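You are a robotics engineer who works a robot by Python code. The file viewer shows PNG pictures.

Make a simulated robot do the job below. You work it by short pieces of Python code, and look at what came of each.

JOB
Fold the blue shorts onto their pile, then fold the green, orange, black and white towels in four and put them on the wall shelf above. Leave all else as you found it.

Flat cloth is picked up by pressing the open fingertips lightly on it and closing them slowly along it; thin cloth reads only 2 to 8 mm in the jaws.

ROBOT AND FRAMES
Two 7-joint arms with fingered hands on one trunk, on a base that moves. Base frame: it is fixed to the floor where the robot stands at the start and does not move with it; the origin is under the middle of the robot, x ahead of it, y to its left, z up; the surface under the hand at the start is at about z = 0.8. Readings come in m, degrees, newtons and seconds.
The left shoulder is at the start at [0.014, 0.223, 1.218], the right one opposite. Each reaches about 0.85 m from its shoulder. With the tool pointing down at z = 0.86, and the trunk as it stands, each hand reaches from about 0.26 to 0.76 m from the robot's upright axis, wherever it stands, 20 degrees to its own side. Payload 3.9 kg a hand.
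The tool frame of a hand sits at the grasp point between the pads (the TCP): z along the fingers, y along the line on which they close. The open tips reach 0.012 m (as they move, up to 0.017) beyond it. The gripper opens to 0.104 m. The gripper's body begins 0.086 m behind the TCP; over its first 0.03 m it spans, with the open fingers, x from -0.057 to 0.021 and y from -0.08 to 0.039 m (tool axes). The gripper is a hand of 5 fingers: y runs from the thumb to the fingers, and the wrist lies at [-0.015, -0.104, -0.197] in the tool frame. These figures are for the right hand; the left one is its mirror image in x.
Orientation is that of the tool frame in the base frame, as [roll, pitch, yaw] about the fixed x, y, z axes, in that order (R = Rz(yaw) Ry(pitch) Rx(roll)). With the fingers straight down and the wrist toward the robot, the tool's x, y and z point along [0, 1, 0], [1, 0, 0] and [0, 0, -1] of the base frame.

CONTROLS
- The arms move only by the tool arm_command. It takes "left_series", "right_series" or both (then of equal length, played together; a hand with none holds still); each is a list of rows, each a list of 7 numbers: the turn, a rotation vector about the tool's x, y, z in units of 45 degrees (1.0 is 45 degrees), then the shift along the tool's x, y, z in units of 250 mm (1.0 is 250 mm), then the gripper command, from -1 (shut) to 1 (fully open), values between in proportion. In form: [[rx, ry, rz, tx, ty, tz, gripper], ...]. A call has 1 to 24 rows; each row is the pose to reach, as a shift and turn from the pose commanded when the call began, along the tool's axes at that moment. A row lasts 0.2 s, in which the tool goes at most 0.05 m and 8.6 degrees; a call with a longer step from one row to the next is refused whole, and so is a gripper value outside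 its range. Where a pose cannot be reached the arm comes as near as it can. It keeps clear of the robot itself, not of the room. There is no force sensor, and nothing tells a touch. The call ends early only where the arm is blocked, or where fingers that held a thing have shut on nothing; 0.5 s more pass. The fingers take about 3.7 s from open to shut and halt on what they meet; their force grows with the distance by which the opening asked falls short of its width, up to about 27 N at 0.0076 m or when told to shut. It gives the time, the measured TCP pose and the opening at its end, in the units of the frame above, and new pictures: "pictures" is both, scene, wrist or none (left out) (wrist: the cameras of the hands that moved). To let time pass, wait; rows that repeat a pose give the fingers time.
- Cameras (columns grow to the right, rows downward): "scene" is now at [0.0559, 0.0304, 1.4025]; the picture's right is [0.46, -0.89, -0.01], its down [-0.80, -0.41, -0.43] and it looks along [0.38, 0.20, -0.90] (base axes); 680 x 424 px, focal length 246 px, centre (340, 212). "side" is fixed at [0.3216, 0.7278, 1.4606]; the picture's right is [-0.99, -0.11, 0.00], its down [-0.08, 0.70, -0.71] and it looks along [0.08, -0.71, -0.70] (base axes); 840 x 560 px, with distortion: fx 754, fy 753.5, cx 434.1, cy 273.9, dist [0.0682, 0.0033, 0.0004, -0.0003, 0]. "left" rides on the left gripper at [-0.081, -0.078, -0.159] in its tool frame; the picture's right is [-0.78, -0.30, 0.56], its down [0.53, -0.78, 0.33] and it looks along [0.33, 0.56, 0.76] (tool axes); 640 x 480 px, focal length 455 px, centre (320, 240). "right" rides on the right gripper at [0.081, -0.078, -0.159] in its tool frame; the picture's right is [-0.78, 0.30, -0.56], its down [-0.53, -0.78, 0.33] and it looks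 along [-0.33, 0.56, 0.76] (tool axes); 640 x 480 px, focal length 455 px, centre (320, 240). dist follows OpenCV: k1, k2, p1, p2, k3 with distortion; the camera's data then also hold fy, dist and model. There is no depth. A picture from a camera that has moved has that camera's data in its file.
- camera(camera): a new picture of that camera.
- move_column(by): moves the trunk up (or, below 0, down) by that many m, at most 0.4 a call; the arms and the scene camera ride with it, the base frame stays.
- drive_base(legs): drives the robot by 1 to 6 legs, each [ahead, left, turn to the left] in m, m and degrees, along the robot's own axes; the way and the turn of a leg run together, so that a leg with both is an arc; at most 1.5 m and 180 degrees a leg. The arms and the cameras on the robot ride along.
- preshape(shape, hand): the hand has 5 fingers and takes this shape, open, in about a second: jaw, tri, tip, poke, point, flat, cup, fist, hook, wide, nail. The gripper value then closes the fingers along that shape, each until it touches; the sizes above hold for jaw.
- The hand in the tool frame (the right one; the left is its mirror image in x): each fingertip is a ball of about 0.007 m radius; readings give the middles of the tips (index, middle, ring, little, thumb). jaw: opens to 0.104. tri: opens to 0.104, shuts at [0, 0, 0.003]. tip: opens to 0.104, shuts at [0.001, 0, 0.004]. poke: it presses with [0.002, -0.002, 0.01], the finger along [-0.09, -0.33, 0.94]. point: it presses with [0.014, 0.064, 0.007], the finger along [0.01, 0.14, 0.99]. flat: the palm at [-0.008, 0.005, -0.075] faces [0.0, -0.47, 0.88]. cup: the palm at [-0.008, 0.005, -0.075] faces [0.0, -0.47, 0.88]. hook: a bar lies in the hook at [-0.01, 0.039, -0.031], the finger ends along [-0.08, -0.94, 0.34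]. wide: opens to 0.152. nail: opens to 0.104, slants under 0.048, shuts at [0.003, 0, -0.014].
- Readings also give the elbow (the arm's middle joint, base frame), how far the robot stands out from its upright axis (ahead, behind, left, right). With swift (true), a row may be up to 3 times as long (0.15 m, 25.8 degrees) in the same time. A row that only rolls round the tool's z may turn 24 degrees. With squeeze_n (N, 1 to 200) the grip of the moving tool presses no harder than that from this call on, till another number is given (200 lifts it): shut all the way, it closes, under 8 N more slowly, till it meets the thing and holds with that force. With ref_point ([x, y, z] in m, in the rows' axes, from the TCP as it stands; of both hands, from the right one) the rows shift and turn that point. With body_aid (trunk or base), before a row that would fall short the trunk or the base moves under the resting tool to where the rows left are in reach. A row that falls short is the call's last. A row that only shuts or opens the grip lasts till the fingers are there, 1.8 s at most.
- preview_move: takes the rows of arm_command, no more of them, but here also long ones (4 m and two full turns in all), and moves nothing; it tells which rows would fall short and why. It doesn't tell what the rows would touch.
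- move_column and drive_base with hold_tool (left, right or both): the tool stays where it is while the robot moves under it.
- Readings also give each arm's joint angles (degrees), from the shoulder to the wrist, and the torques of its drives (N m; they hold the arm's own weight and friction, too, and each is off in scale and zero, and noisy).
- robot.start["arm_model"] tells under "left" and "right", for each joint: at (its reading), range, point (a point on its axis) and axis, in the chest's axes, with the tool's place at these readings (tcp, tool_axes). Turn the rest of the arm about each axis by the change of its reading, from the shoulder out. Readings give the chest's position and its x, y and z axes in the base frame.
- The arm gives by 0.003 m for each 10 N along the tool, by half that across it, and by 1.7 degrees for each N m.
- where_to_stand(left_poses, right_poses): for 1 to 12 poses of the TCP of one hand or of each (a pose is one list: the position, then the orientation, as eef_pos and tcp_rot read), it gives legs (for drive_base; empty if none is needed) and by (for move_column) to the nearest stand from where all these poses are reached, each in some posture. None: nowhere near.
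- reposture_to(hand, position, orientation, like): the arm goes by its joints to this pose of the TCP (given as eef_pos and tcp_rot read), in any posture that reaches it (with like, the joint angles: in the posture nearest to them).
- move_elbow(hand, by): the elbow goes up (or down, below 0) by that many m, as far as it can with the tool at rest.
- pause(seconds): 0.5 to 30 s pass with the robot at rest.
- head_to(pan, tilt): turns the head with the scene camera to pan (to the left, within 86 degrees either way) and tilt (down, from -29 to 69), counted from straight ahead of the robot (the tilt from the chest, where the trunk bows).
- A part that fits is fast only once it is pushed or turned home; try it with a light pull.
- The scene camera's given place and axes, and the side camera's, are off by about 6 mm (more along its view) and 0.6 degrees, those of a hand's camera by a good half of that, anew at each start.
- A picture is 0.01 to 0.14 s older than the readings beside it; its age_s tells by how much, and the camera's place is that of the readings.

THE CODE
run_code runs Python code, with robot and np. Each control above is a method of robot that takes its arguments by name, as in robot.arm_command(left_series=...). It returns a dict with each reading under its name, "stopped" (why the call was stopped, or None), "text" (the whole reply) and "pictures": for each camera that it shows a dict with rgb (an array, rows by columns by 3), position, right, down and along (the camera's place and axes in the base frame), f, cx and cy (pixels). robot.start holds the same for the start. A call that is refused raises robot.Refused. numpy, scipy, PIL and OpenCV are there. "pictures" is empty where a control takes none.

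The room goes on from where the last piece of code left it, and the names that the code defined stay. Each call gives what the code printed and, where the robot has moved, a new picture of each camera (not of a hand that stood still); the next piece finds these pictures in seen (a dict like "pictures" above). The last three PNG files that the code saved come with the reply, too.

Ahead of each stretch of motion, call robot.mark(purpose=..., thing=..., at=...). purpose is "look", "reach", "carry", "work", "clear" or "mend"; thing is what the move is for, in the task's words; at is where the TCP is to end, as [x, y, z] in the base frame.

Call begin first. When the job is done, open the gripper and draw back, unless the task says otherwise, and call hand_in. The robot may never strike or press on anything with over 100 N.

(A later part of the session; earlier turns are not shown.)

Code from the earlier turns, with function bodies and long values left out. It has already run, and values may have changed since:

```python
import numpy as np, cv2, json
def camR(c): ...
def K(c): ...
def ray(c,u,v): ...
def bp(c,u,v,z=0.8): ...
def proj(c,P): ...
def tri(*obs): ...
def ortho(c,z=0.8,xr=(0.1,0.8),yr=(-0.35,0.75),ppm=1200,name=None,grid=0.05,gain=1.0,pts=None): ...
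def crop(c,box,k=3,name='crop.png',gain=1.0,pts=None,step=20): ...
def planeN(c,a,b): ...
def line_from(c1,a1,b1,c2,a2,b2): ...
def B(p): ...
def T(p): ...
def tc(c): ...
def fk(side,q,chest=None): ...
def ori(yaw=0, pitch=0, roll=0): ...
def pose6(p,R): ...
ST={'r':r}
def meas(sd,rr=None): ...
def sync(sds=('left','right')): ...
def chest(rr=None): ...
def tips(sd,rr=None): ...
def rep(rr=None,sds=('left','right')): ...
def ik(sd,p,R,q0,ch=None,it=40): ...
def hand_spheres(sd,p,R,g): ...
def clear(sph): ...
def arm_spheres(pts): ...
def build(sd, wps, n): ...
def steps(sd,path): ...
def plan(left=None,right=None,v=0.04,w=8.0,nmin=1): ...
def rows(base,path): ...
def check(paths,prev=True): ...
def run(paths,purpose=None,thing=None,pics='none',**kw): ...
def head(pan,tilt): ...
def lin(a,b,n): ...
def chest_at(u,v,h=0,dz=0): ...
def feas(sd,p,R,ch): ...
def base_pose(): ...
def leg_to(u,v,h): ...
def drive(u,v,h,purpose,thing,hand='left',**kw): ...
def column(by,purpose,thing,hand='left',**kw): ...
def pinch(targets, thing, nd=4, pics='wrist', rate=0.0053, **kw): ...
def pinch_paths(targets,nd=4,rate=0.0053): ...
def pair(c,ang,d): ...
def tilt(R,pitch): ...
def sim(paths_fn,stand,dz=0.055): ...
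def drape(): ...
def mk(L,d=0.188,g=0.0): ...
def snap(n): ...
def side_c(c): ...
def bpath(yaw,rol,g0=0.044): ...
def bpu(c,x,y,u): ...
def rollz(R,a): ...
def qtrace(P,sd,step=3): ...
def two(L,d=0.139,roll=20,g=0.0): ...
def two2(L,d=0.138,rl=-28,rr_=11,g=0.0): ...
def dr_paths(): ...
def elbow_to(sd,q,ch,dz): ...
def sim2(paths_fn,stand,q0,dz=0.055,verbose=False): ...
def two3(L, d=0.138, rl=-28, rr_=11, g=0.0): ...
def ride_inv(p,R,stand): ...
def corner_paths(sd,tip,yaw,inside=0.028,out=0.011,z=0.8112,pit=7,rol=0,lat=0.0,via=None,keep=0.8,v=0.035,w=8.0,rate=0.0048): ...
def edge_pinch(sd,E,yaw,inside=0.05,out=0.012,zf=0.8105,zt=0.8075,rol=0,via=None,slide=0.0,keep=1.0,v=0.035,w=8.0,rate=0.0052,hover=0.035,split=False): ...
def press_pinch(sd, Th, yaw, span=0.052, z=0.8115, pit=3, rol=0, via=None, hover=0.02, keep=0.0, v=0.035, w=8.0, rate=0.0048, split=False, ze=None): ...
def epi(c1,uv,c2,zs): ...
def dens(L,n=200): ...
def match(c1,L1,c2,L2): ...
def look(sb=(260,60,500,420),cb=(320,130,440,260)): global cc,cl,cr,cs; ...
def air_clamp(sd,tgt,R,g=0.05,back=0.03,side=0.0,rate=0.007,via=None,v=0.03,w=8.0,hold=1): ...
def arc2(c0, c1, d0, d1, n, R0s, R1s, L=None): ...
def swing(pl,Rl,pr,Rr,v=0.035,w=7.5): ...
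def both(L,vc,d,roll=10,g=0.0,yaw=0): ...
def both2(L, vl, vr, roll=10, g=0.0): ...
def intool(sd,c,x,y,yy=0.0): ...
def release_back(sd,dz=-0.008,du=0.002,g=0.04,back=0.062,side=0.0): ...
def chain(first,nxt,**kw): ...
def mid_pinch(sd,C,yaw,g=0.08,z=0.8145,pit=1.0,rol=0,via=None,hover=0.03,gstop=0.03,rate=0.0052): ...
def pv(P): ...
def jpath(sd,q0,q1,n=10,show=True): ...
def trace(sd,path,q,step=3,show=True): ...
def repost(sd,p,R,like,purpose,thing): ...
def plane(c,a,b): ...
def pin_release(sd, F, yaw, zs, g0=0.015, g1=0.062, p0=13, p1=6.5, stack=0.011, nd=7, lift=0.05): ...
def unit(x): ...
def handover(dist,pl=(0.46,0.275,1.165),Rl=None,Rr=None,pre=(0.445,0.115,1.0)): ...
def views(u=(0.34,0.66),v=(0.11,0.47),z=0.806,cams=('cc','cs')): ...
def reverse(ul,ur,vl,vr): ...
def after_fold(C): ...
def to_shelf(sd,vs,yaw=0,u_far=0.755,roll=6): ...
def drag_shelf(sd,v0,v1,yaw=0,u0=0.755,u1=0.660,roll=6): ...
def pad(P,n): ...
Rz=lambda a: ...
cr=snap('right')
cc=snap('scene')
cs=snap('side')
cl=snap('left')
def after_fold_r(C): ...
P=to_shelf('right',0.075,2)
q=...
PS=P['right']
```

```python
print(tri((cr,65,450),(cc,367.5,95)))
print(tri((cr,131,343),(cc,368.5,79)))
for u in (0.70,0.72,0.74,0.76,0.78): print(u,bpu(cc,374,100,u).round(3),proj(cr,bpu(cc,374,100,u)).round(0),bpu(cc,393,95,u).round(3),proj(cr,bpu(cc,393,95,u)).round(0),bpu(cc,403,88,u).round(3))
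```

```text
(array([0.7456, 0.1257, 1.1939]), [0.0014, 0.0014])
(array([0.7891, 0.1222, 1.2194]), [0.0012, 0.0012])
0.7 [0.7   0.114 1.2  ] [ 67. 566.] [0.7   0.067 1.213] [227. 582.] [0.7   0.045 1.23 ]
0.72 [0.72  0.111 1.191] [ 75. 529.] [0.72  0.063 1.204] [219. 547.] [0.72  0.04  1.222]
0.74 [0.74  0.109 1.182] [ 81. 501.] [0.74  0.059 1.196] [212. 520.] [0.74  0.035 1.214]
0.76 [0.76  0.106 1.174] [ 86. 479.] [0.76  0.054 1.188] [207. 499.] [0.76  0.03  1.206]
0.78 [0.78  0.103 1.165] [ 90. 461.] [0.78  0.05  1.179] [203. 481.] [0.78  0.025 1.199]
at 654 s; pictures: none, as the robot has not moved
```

```python
W=[((0.755,0.073,1.270),ori(2,48,-6),0.0),((0.735,0.061,1.256),ori(2,48,-5),0.0),((0.70,0.046,1.238),ori(2,48,-3),0.0),((0.672,0.035,1.217),ori(2,48,-1),0.0),((0.657,0.030,1.204),ori(2,48,0),0.0)]
P=plan(right=W,v=0.015)
check(P,prev=False)
run(P,'carry','black towel')
rep(sds=('right',))
look(sb=None,cb=(330,40,460,150))
crop(cr,(0,100,640,480),1.8,'b.png',gain=1.9);
crop(cs,(0,0,260,200),4,'a.png',gain=1.9);
```

```text
right 13 rows ikerr 0.0002 q [ 62.  35. -53.  97.   2. -54.  59.] elbow [ 0.244 -0.199  1.157] {'shelf': (0.032, 'th'), 'wall': (0.079, 'elbow')}
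t 656.8 stopped None base [-0.0154  0.1982] 0.2 chest [-0.0459  0.2005  1.2739]
  right p [0.6581 0.0291 1.2029] err [ 0.0011 -0.0009 -0.0011] rot err 0.3 gap 0.0176 elbow [ 0.2424 -0.1996  1.156 ]
    q [62.0, 35.3, -52.6, 96.5, 2.2, -53.4, 59.1] tq [14.82, 1.67, 6.47, 2.84, -0.74, 0.45, 0.04]
at 657 s; pictures: scene, right, side, c.png, b.png, a.png
```

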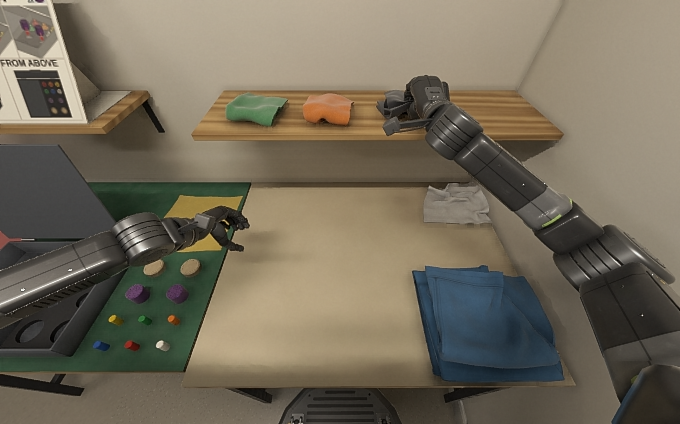

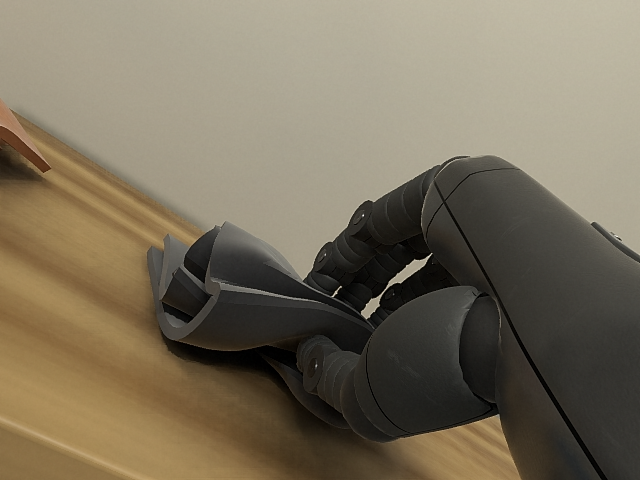

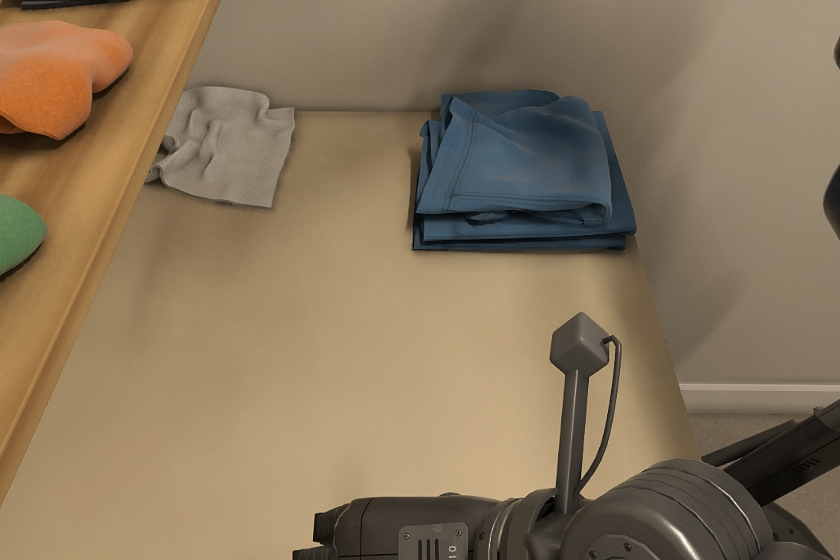

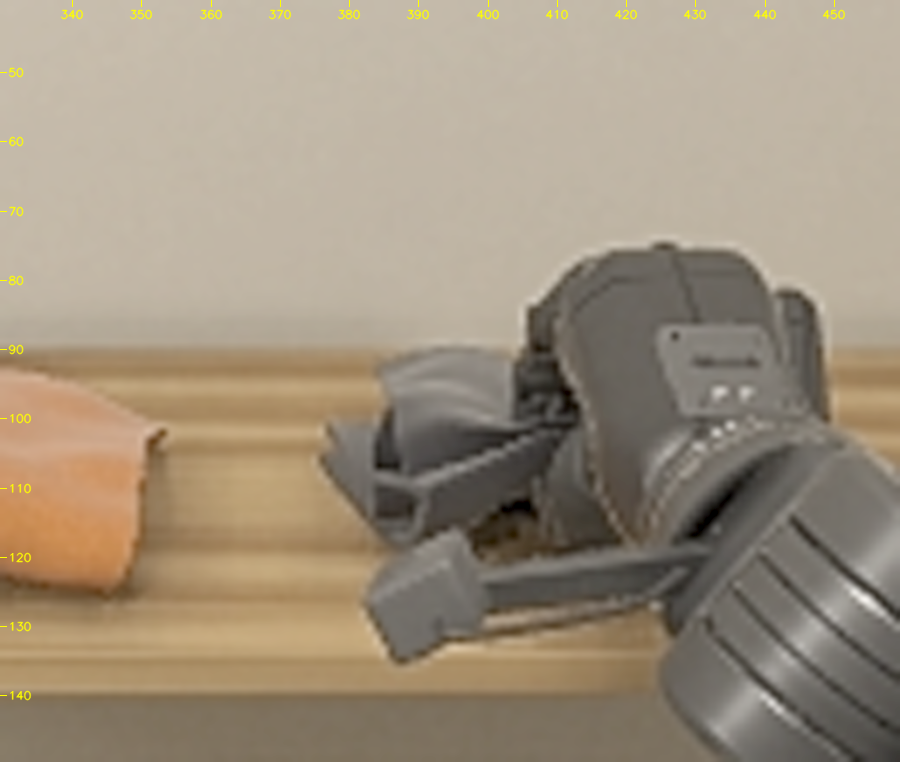

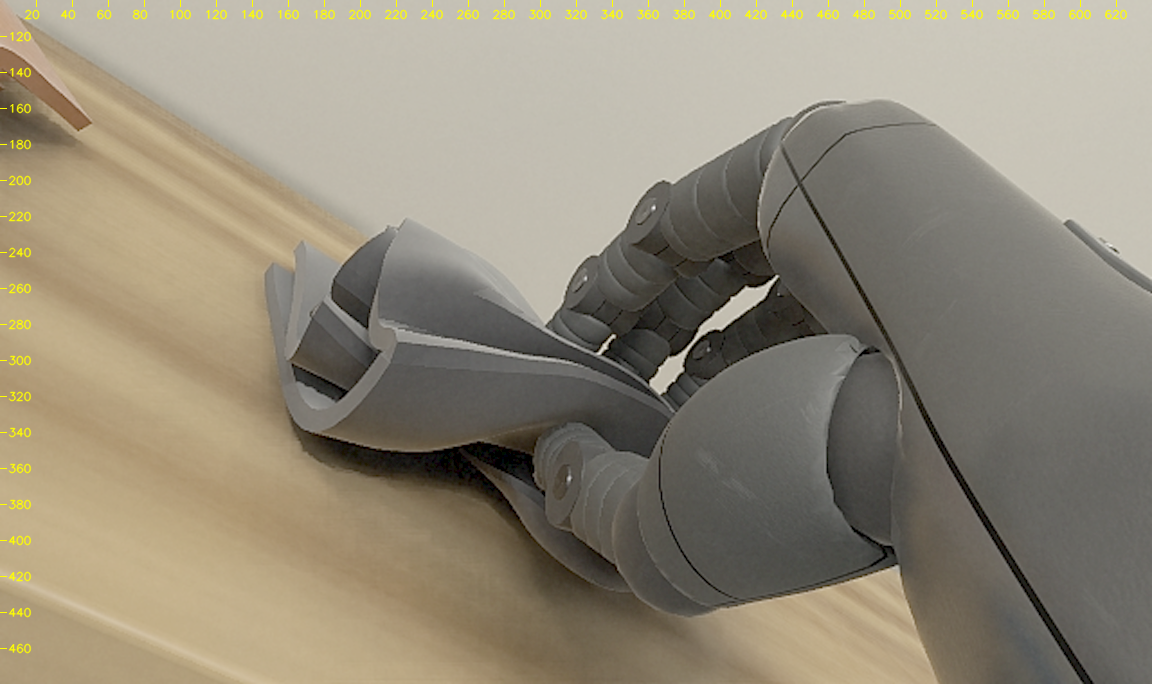

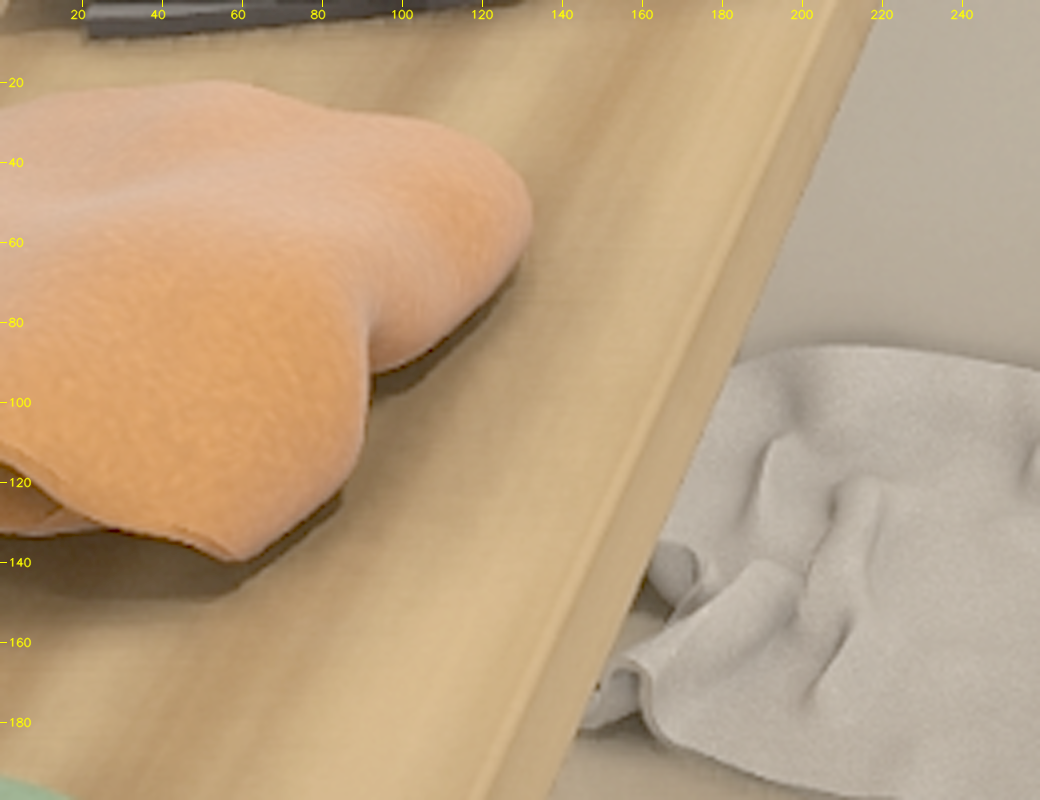

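```python
PP=pin_release('right',(0.674,0.030),2,1.1745,g0=0.019,g1=0.062)
check({'right':PP})
run({'right':PP[:7]},'carry','black towel')
rep(sds=('right',));print(tips('right').round(4))
look(sb=None,cb=(350,50,480,150))
crop(cr,(60,100,560,480),2.2,'b.png',gain=1.9);
```

```text
right 15 rows ikerr 0.0001 q [ 82.  26. -55.  74.  47. -82.  34.] elbow [ 0.292 -0.154  1.243] {'shelf': (0.035, 'th')}
preview: every row is in reach
right fingertips at the last pose, as now bent (base frame): [[0.645, 0.11, 1.188], [0.648, 0.093, 1.188], [0.646, 0.076, 1.191], [0.648, 0.062, 1.204], [0.62, 0.097, 1.188]]
t 658.5 stopped None base [-0.0154  0.1982] 0.2 chest [-0.046   0.2014  1.2744]
  right p [0.6583 0.0292 1.1963] err [ 0.0018 -0.0002  0.0037] rot err 0.8 gap 0.0175 elbow [ 0.2896 -0.1579  1.235 ]
    q [80.2, 27.0, -55.0, 74.7, 42.0, -74.8, 35.7] tq [12.01, 0.2, 3.01, 1.28, 0.56, -0.91, -0.13]
[[ 0.6743  0.0366  1.1967]
 [ 0.6763  0.0185  1.1975]
 [ 0.6726  0.0012  1.1993]
 [ 0.672  -0.0124  1.2107]
 [ 0.6498  0.028   1.1925]]
at 659 s; pictures: scene, right, side, c.png, b.png
```

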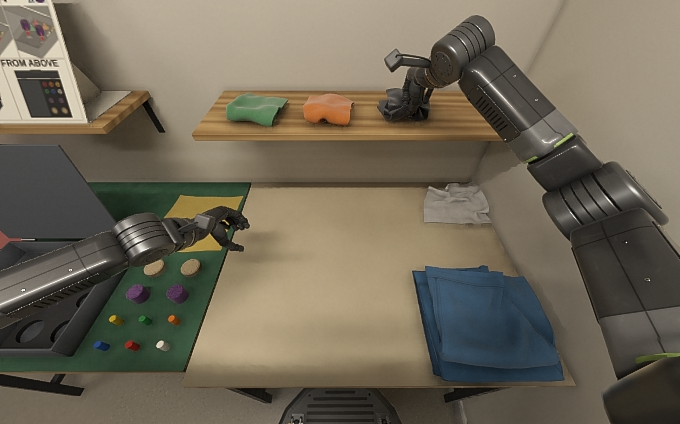

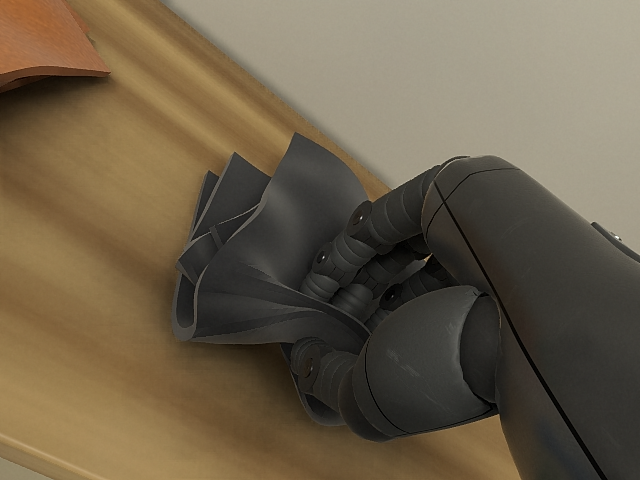

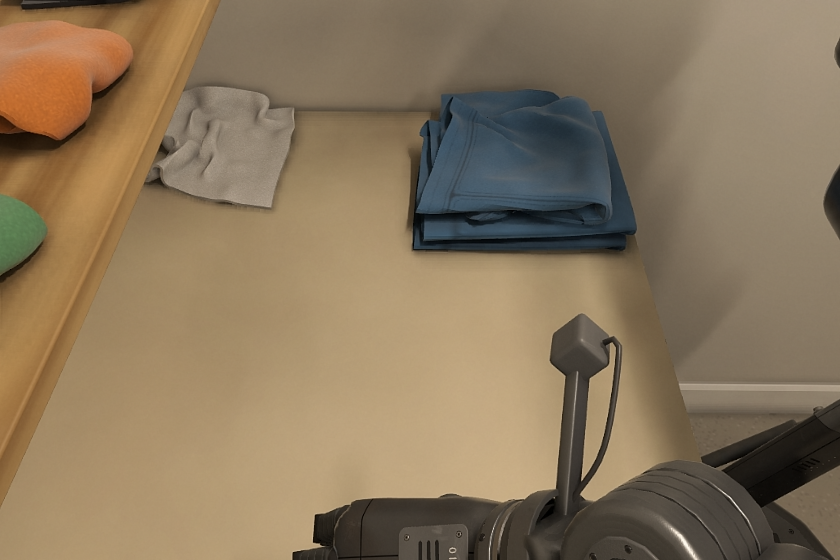

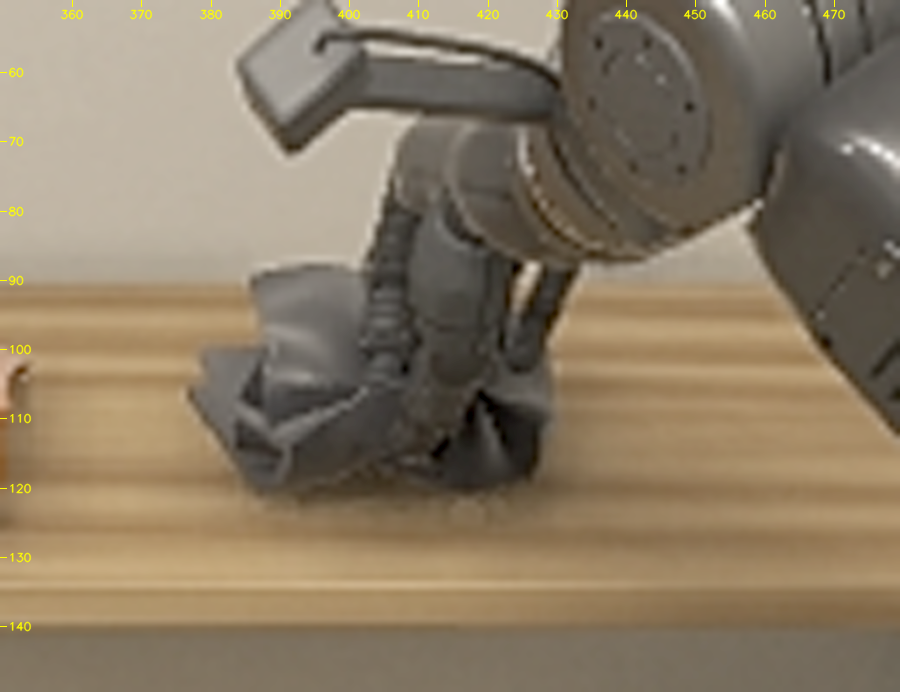

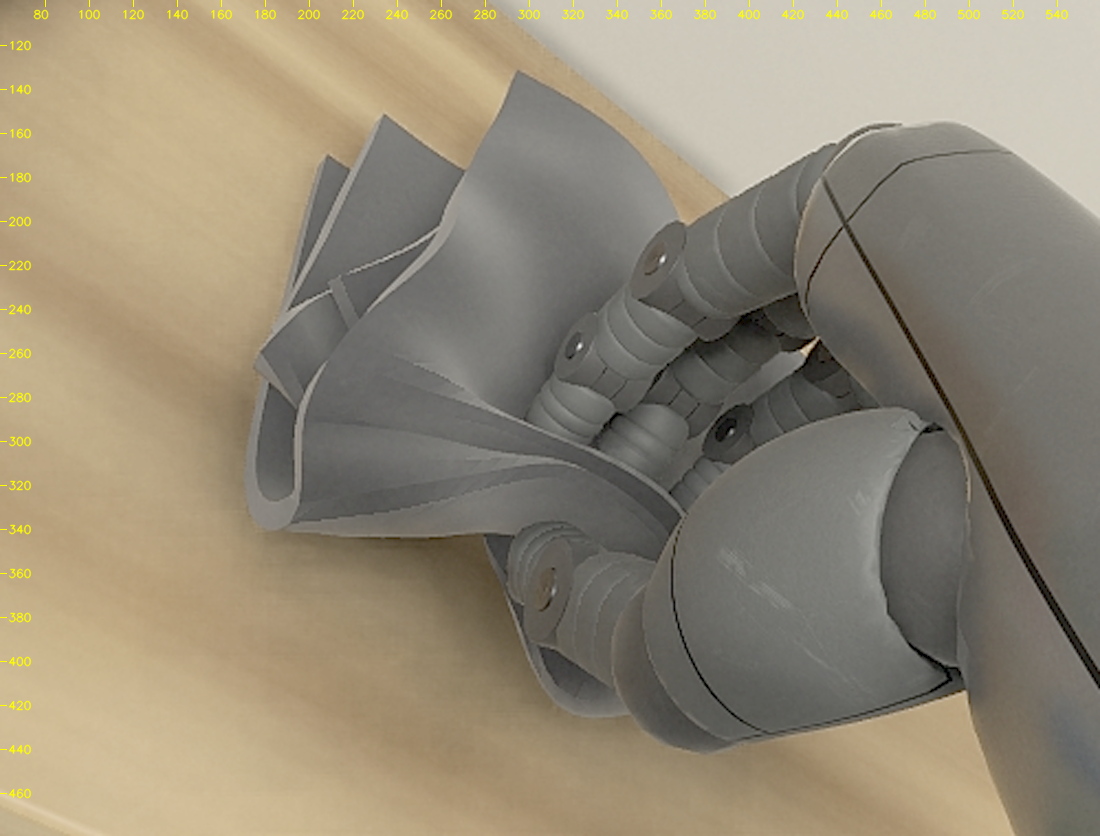

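```python
PP=pin_release('right',(0.675,0.030),2,1.177,g0=0.019,g1=0.062)
P0={'right':PP[7:]}
p,R,g=PP[-1]
P=chain(P0,lambda:plan(right=[(p+[0,0,0.03],R,g),(p+[-0.025,0,0.07],ori(2,14,0),g)],v=0.025))
run(P,'clear','black towel')
rep(sds=('right',))
look(sb=None,cb=(350,60,470,150))
crop(cr,(60,100,560,480),2.2,'b.png',gain=1.9);
ortho(cr,1.18,(0.58,0.82),(-0.1,0.16),3400,'a.png',grid=0.02,gain=1.8);
```

```text
t 661.4 stopped None base [-0.0154  0.1982] 0.2 chest [-0.0458  0.2005  1.2745]
  right p [0.6119 0.0269 1.263 ] err [ 0.0006 -0.0018 -0.0016] rot err 0.1 gap 0.0629 elbow [ 0.2836 -0.1743  1.264 ]
    q [85.4, 30.2, -52.8, 84.1, 45.8, -85.3, 38.1] tq [16.85, -0.44, 5.78, 1.53, -0.68, 0.76, -0.08]
at 661 s; pictures: scene, right, side, c.png, b.png, a.png
```

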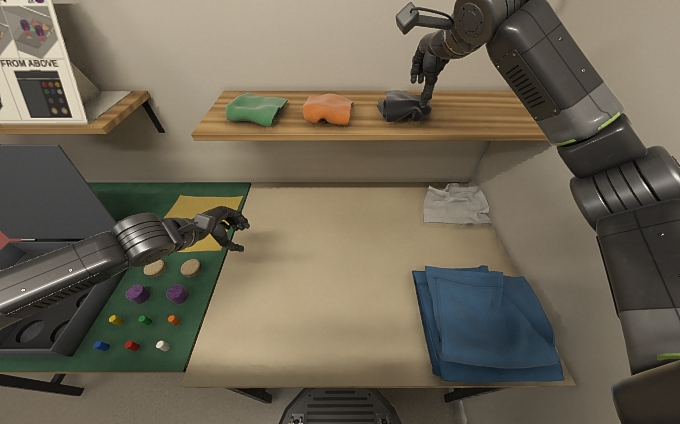

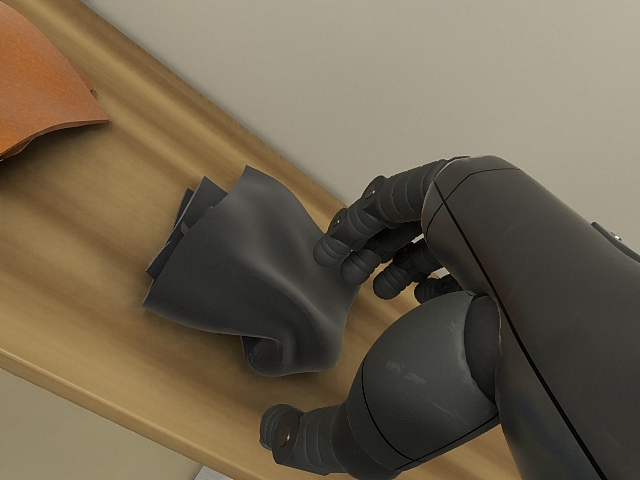

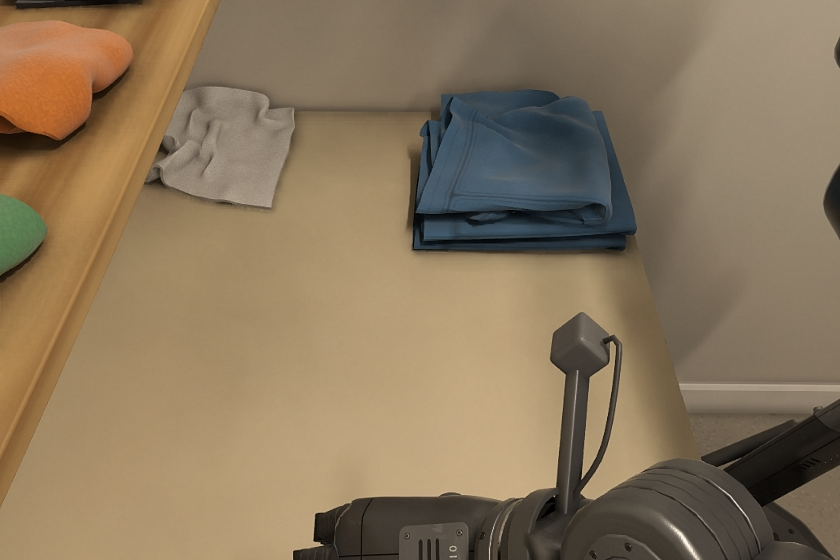

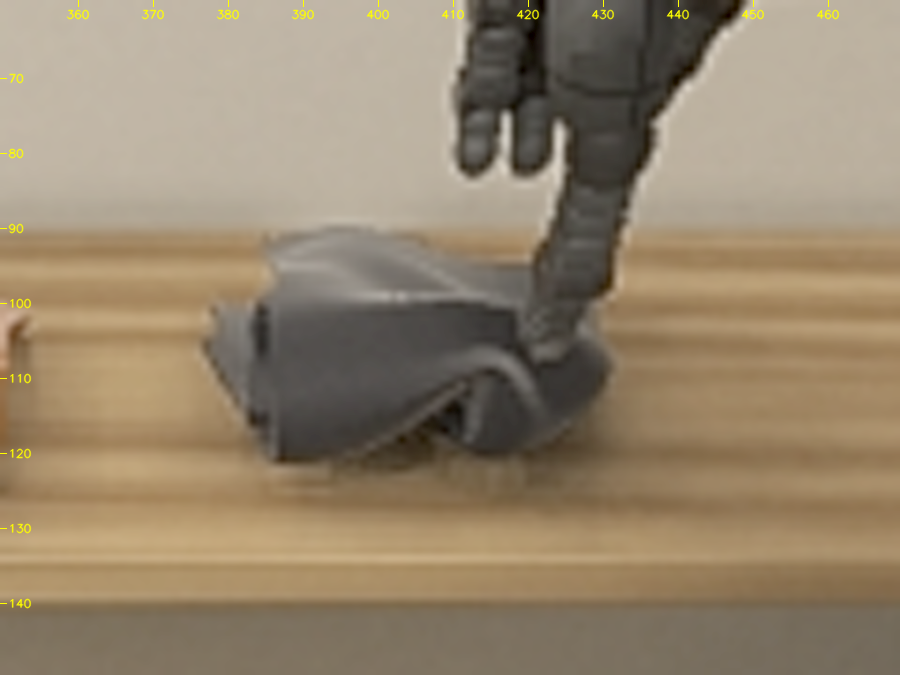

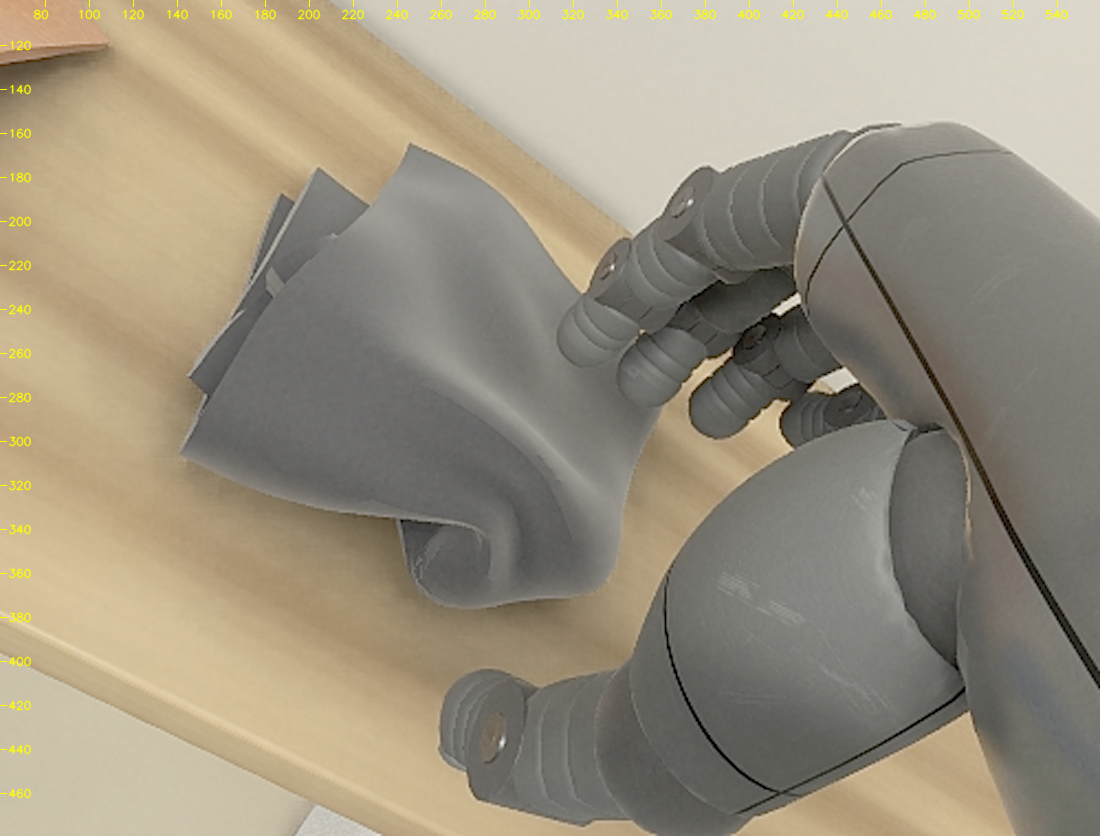

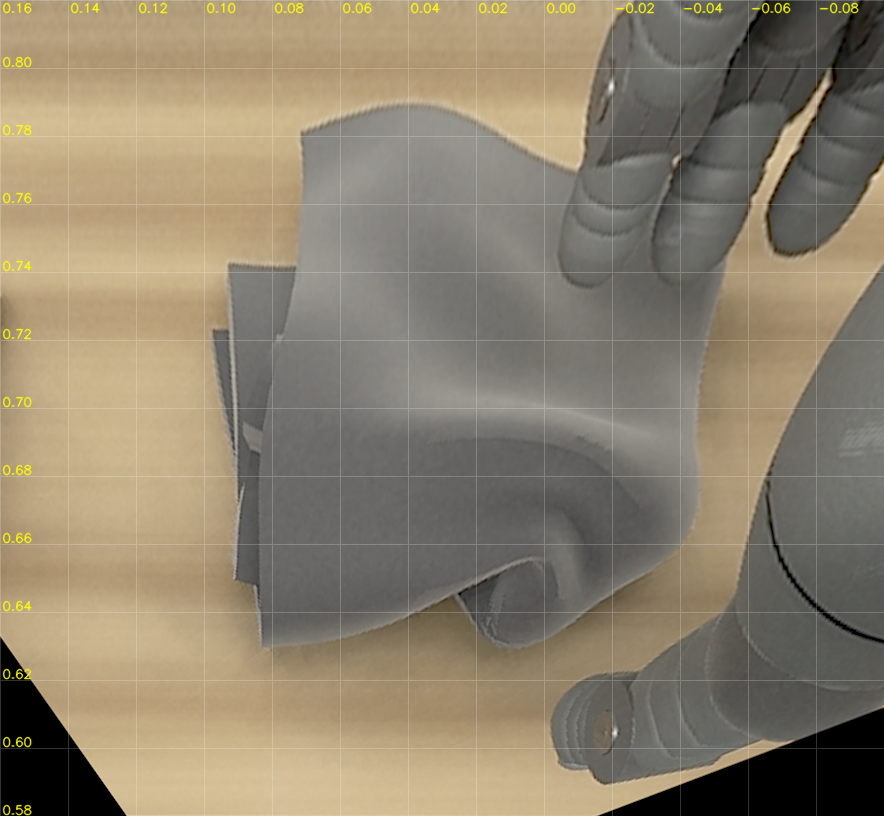

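```python
print('free corner',tri((cr,143,305),(cc,386.5,121)))
print('inner front',tri((cr,146,271),(cc,383.5,116)))
print('top far corner',tri((cr,246,165),(cc,385,91.5)))
print('l3 corner',tri((cr,204,176),(cc,378,100.5)),'l4',tri((cr,187,188),(cc,376.5,105.5)))
print('cave top',tri((cr,276,338),(cc,412.5,110.5)))
print('lobe front',tri((cr,268,375),(cc,416,120)))
print('right bulge',tri((cr,335,362),(cc,431,109)))
RL=ori(-20,22,-20);RR=ori(6,22,10)
P=plan(left=[((0.45,0.36,1.13),ori(-8,16,-22),0.05),((0.52,0.22,1.255),ori(-17,24,-20),0.05),((0.625,0.085,1.25),RL,0.05)],right=[((0.625,-0.025,1.25),RR,0.045)],v=0.04)
check(P)
q=ST['r']['left_joint angles']
for (p,R,g) in P['left'][::2]:
    q,e=ik('left',p,R,q);print(q.round(0),fk('left',q,chest())[2][3].round(3),p.round(3))
```

```text
free corner (array([0.633 , 0.0842, 1.1773]), [0.002, 0.002])
inner front (array([0.6483, 0.0916, 1.1826]), [0.0009, 0.0009])
top far corner (array([0.7595, 0.0755, 1.1969]), [0.0018, 0.0018])
l3 corner (array([0.7444, 0.0944, 1.1787]), [0.0017, 0.0017]) l4 (array([0.7342, 0.0987, 1.1694]), [0.0015, 0.0015])
cave top (array([0.6393, 0.0204, 1.2029]), [0.0056, 0.0056])
lobe front (array([0.6285, 0.0099, 1.1843]), [0.0056, 0.0056])
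right bulge (array([ 0.6462, -0.0233,  1.2032]), [0.0031, 0.0031])
left 20 rows ikerr 0.0000 q [ 87.   5. -62.  64.  56. -53.  40.] elbow [0.321 0.436 1.265] {}
right 20 rows ikerr 0.0001 q [ 75.  40. -44.  86.  54. -67.  29.] elbow [ 0.246 -0.225  1.223] {'wall': (0.053, 'elbow')}
hand-hand (np.float64(0.03560481240982381), 'cam', 'cam')
preview: every row is in reach
left fingertips at the last pose, as now bent (base frame): [[0.637, 0.141, 1.261], [0.643, 0.156, 1.255], [0.649, 0.172, 1.254], [0.652, 0.191, 1.26], [0.581, 0.161, 1.235]]
right fingertips at the last pose, as now bent (base frame): [[0.658, 0.061, 1.26], [0.664, 0.045, 1.257], [0.668, 0.028, 1.258], [0.668, 0.012, 1.267], [0.59, 0.04, 1.231]]
[ 43.  72. -61. 120.  44. -40.  69.] [0.079 0.73  1.197] [0.43  0.443 0.991]
[ 47.  72. -59. 123.  47. -43.  67.] [0.087 0.729 1.202] [0.433 0.424 1.031]
[ 53.  69. -57. 125.  50. -48.  64.] [0.107 0.722 1.203] [0.439 0.397 1.078]
[ 60.  63. -56. 126.  53. -54.  61.] [0.138 0.708 1.203] [0.449 0.363 1.126]
[ 68.  54. -55. 123.  55. -61.  60.] [0.186 0.68  1.208] [0.465 0.321 1.18 ]
[ 75.  43. -55. 116.  56. -65.  58.] [0.237 0.636 1.223] [0.49  0.272 1.232]
[ 79.  34. -57. 107.  54. -64.  55.] [0.271 0.592 1.233] [0.519 0.222 1.255]
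[ 81.  25. -59.  96.  52. -62.  52.] [0.295 0.545 1.24 ] [0.55  0.175 1.255]
[ 84.  16. -61.  83.  53. -59.  48.] [0.311 0.499 1.249] [0.583 0.133 1.254]
[ 86.   9. -62.  70.  54. -55.  43.] [0.319 0.455 1.259] [0.613 0.099 1.251]
at 661 s; pictures: scene, side
```

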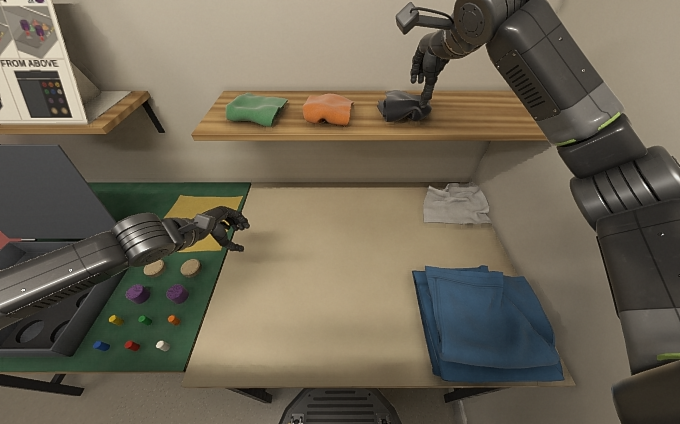

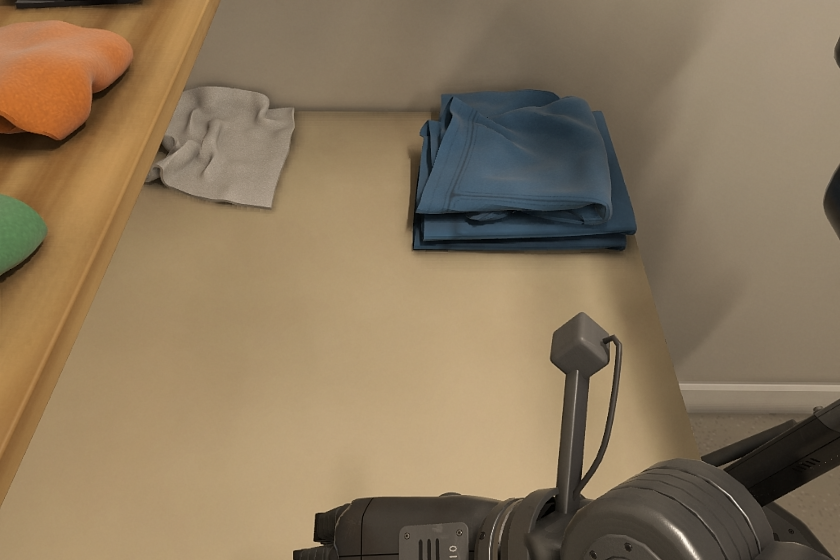

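```python
run(P,'mend','black towel',main='left')
rep()
look(sb=None,cb=(350,60,470,150))
crop(cr,(60,100,560,480),2.2,'b.png',gain=1.9);
crop(cl,(200,120,640,480),2.4,'a.png',gain=1.9);
```

```text
t 666.7 stopped None base [-0.0154  0.1982] 0.2 chest [-0.0442  0.1981  1.2758]
  left p [0.6234 0.0827 1.251 ] err [-0.0016 -0.0023  0.001 ] rot err 0.2 gap 0.0493 elbow [0.3205 0.4396 1.27  ]
    q [87.3, 6.0, -63.4, 65.6, 55.7, -53.6, 41.9] tq [26.33, -0.47, 6.94, 1.94, -0.43, 1.47, 0.01]
  right p [ 0.6255 -0.0267  1.248 ] err [ 0.0005 -0.0017 -0.002 ] rot err 0.3 gap 0.0452 elbow [ 0.2443 -0.226   1.223 ]
    q [74.8, 40.7, -43.9, 86.9, 54.0, -67.6, 29.9] tq [16.16, 1.28, 6.11, 2.39, -0.38, 0.96, -0.03]
at 667 s; pictures: scene, right, left, side, c.png, b.png, a.png
```

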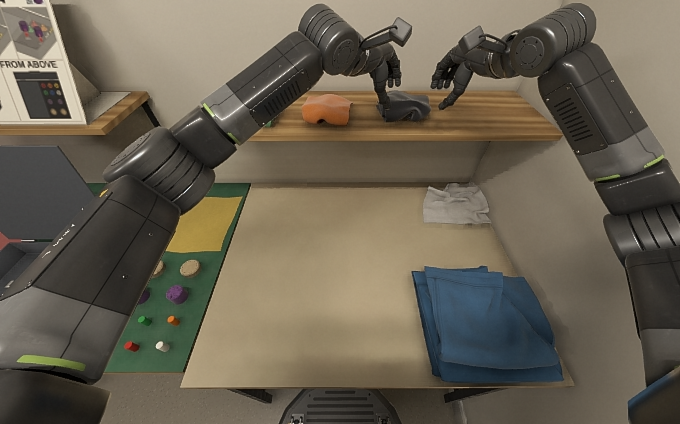

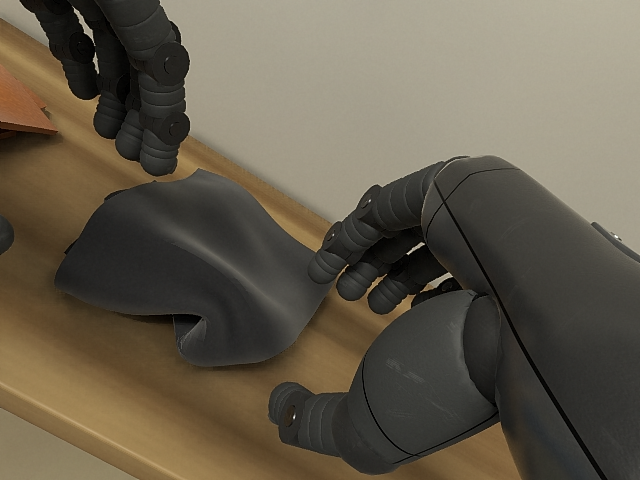

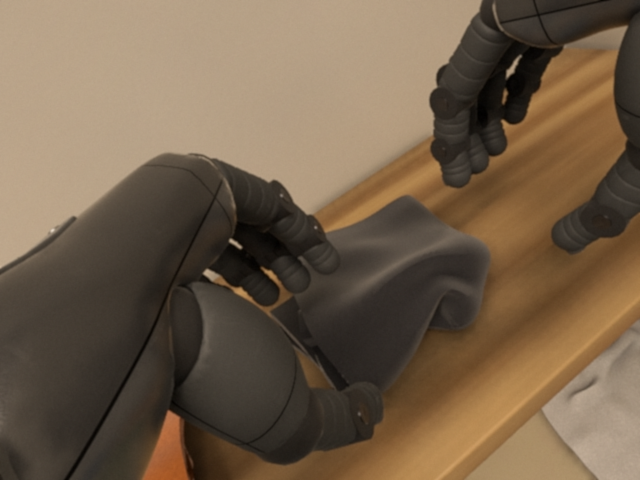

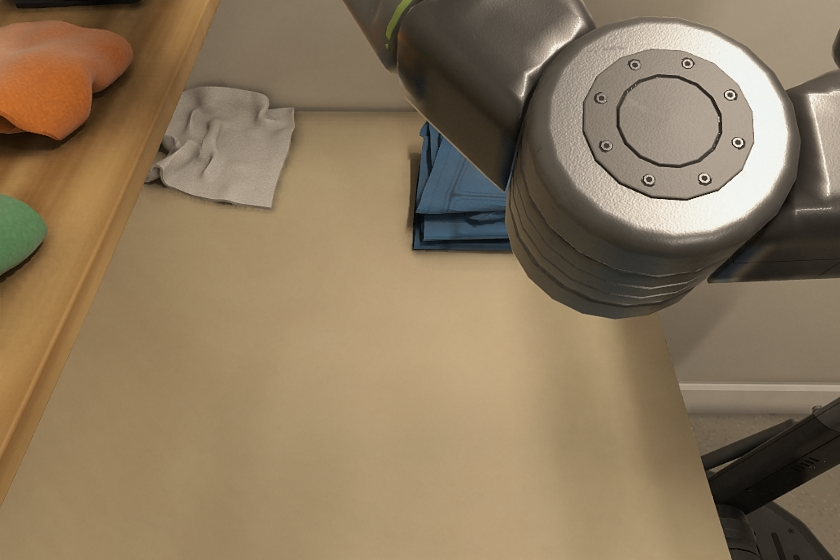

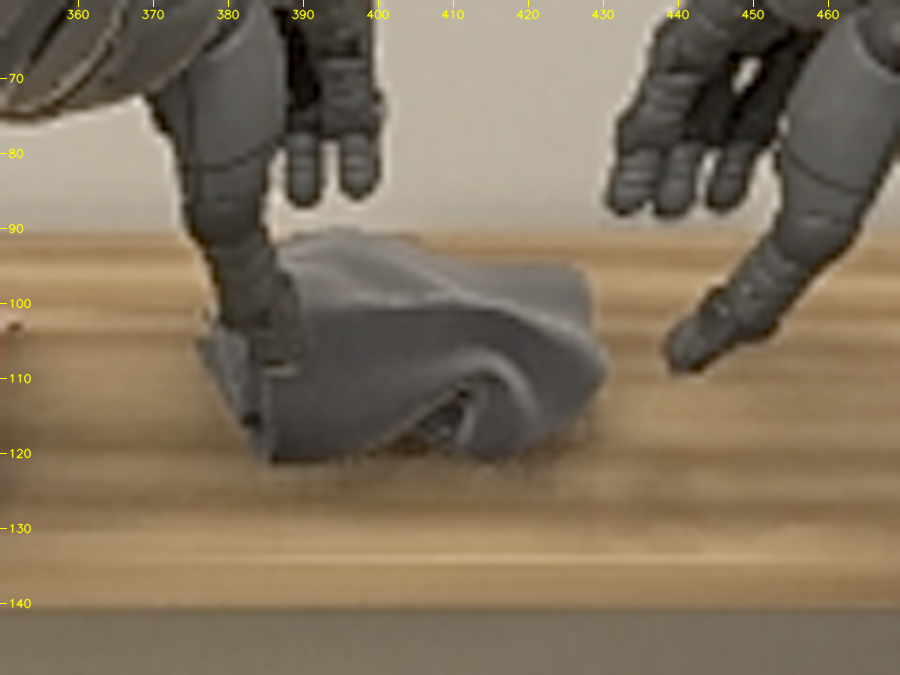

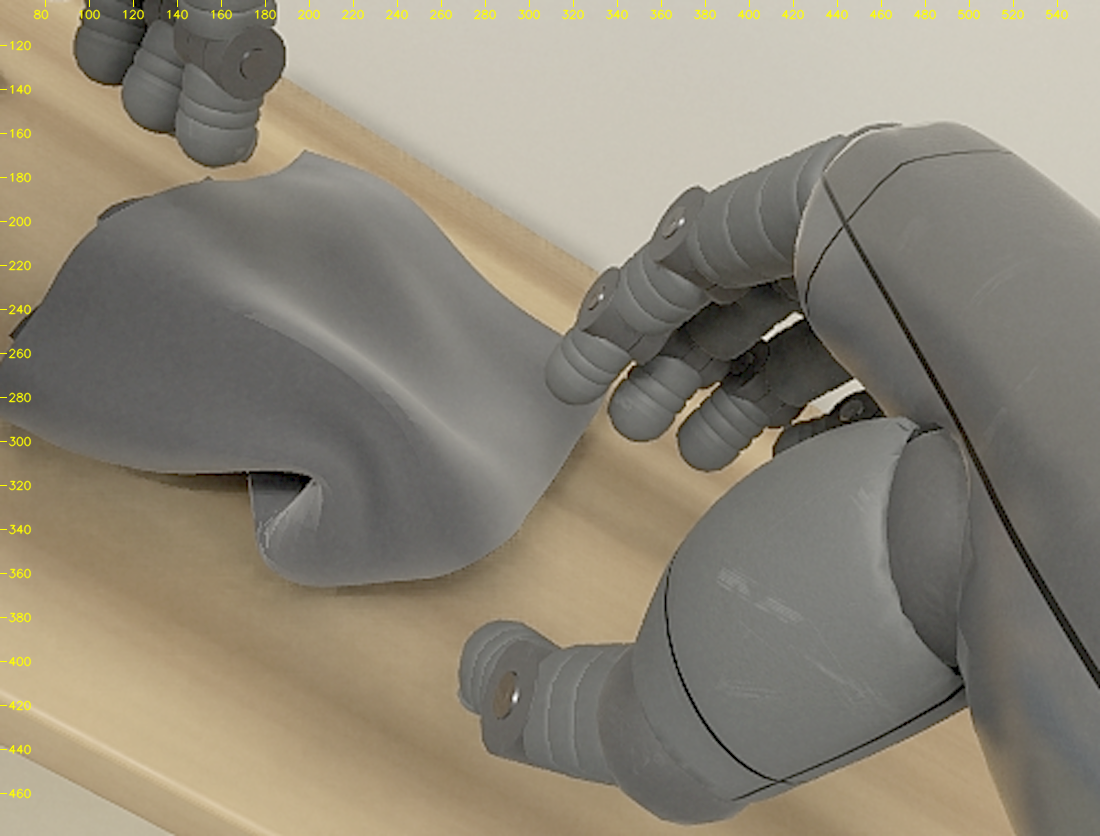

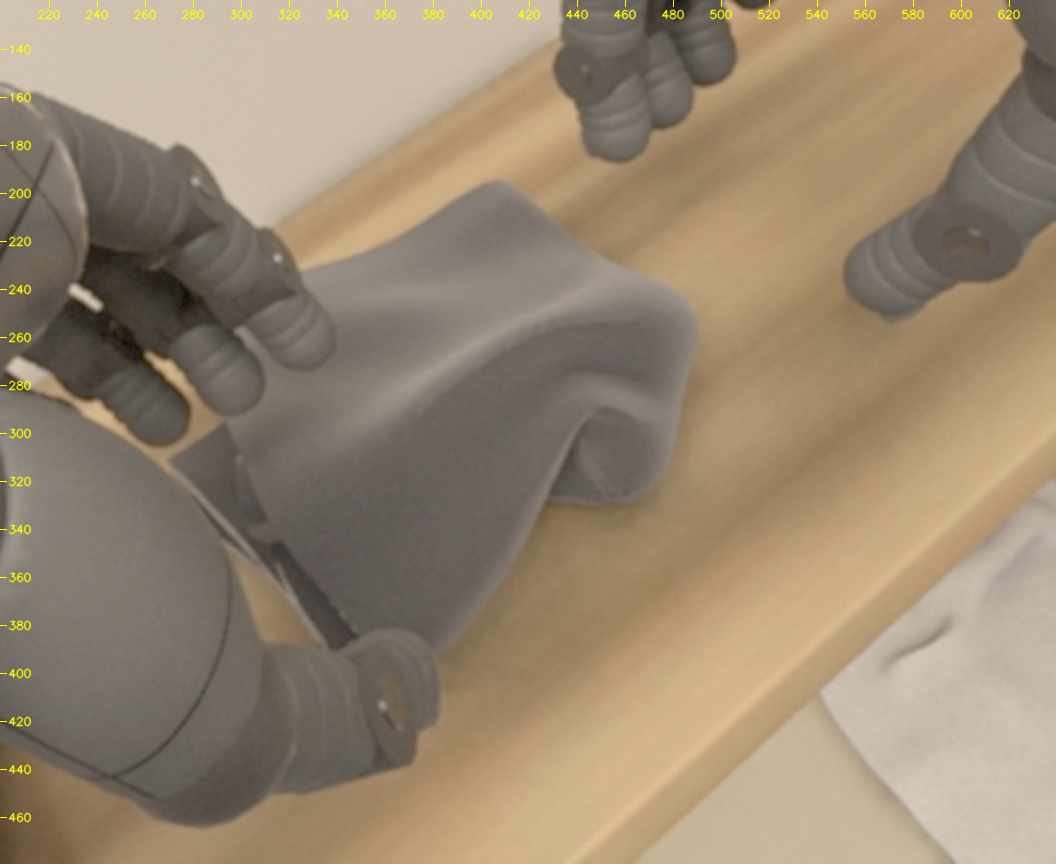

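```python
print('cave apex',tri((cr,203,317),(cl,449,290),(cc,412.5,110.5)))
print('lobe',tri((cr,183,355),(cl,462,328)))
print('lobe in',tri((cr,173,316),(cl,430,326)))
print('bulge',tri((cr,293,342),(cl,487,250),(cc,430.5,108)))
print('far right',tri((cl,406,195),(cc,427,95)))
print('outline')
O=match(cr,[(200,366),(230,364),(262,360),(280,350),(293,342),(310,315),(330,288)],cl,[(462,328),(475,315),(481,290),(489,258),(484,243),(460,232),(435,217),(406,195)])
print('ridge')
Rg=match(cr,[(150,225),(180,242),(215,260),(245,285),(270,308)],cl,[(320,303),(350,290),(385,270),(420,252),(460,240)])
print('front edge')
Fe=match(cr,[(60,290),(90,304),(130,313),(170,314),(195,313)],cl,[(383,392),(400,373),(415,348),(430,320),(441,295)])
```

```text
cave apex (array([0.6378, 0.0171, 1.2033]), [0.0024, 0.005, 0.0072])
lobe (array([0.6326, 0.0135, 1.1769]), [0.0001, 0.0001])
lobe in (array([0.6408, 0.0283, 1.1872]), [0.0013, 0.0013])
bulge (array([ 0.6509, -0.027 ,  1.2015]), [0.0055, 0.0046, 0.0047])
far right (array([ 0.732 , -0.0344,  1.201 ]), [0.0015, 0.0015])
outline
(200, 366) (array([0.6471, 0.0025, 1.1563]), [0.0, 0.0])
(230, 364) (array([ 0.6422, -0.01  ,  1.1765]), [0.0002, 0.0002])
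(262, 360) (array([ 0.648 , -0.0236,  1.185 ]), [0.0002, 0.0002])
(280, 350) (array([ 0.6502, -0.0284,  1.1964]), [0.0001, 0.0001])
(293, 342) (array([ 0.664 , -0.0346,  1.1923]), [0.0001, 0.0001])
(310, 315) (array([ 0.6983, -0.0406,  1.185 ]), [0.0, 0.0])
(330, 288) (array([ 0.7391, -0.0494,  1.1797]), [0.0004, 0.0004])
ridge
(150, 225) (array([0.5871, 0.0402, 1.2833]), [0.0, 0.0])
(180, 242) (array([0.6035, 0.0335, 1.2686]), [0.0, 0.0])
(215, 260) (array([0.6384, 0.023 , 1.2382]), [0.0, 0.0])
(245, 285) (array([0.6545, 0.0054, 1.2196]), [0.0, 0.0])
(270, 308) (array([ 0.6672, -0.0132,  1.2026]), [0.0001, 0.0001])
front edge
(60, 290) (array([0.6188, 0.0747, 1.1949]), [0.0009, 0.0009])
(90, 304) (array([0.6401, 0.0686, 1.1663]), [0.0, 0.0])
(130, 313) (array([0.6386, 0.0476, 1.1776]), [0.0001, 0.0001])
(170, 314) (array([0.636 , 0.0292, 1.1952]), [0.0, 0.0])
(195, 313) (array([0.6368, 0.019 , 1.2038]), [0.0, 0.0])
at 667 s; pictures: none, as the robot has not moved
```

```python
yw=-12;d_=np.array([np.cos(np.radians(yw)),np.sin(np.radians(yw))])
P1,P3=press_pinch('left',(0.621,0.074),yw,span=0.062,z=1.1875,pit=14,rol=-8,hover=0.04,rate=0.0052,keep=-0.35,split=True,ze=1.1865)
PL=P1+P3[:-1]
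PRr=plan(right=[((0.60,-0.045,1.275),ori(8,24,14),0.045)],v=0.02)['right']
P={'left':PL,'right':pad(PRr,len(PL))}
check(P)
```

```text
left 16 rows ikerr 0.0001 q [ 90.  -6. -72.  50.  48. -61.  48.] elbow [0.319 0.369 1.282] {'shelf': (0.046, 'th')}
right 16 rows ikerr 0.0003 q [ 74.  46. -39.  90.  62. -67.  26.] elbow [ 0.227 -0.251  1.223] {'wall': (0.027, 'elbow')}
hand-hand (np.float64(0.02506268209736437), 'cam', 'cam')
preview: every row is in reach
left fingertips at the last pose, as now bent (base frame): [[0.661, 0.132, 1.191], [0.663, 0.149, 1.189], [0.665, 0.165, 1.191], [0.665, 0.183, 1.201], [0.599, 0.144, 1.176]]
right fingertips at the last pose, as now bent (base frame): [[0.627, 0.037, 1.283], [0.633, 0.022, 1.279], [0.639, 0.006, 1.28], [0.642, -0.011, 1.288], [0.576, 0.018, 1.258]]
at 667 s; pictures: scene, side
```

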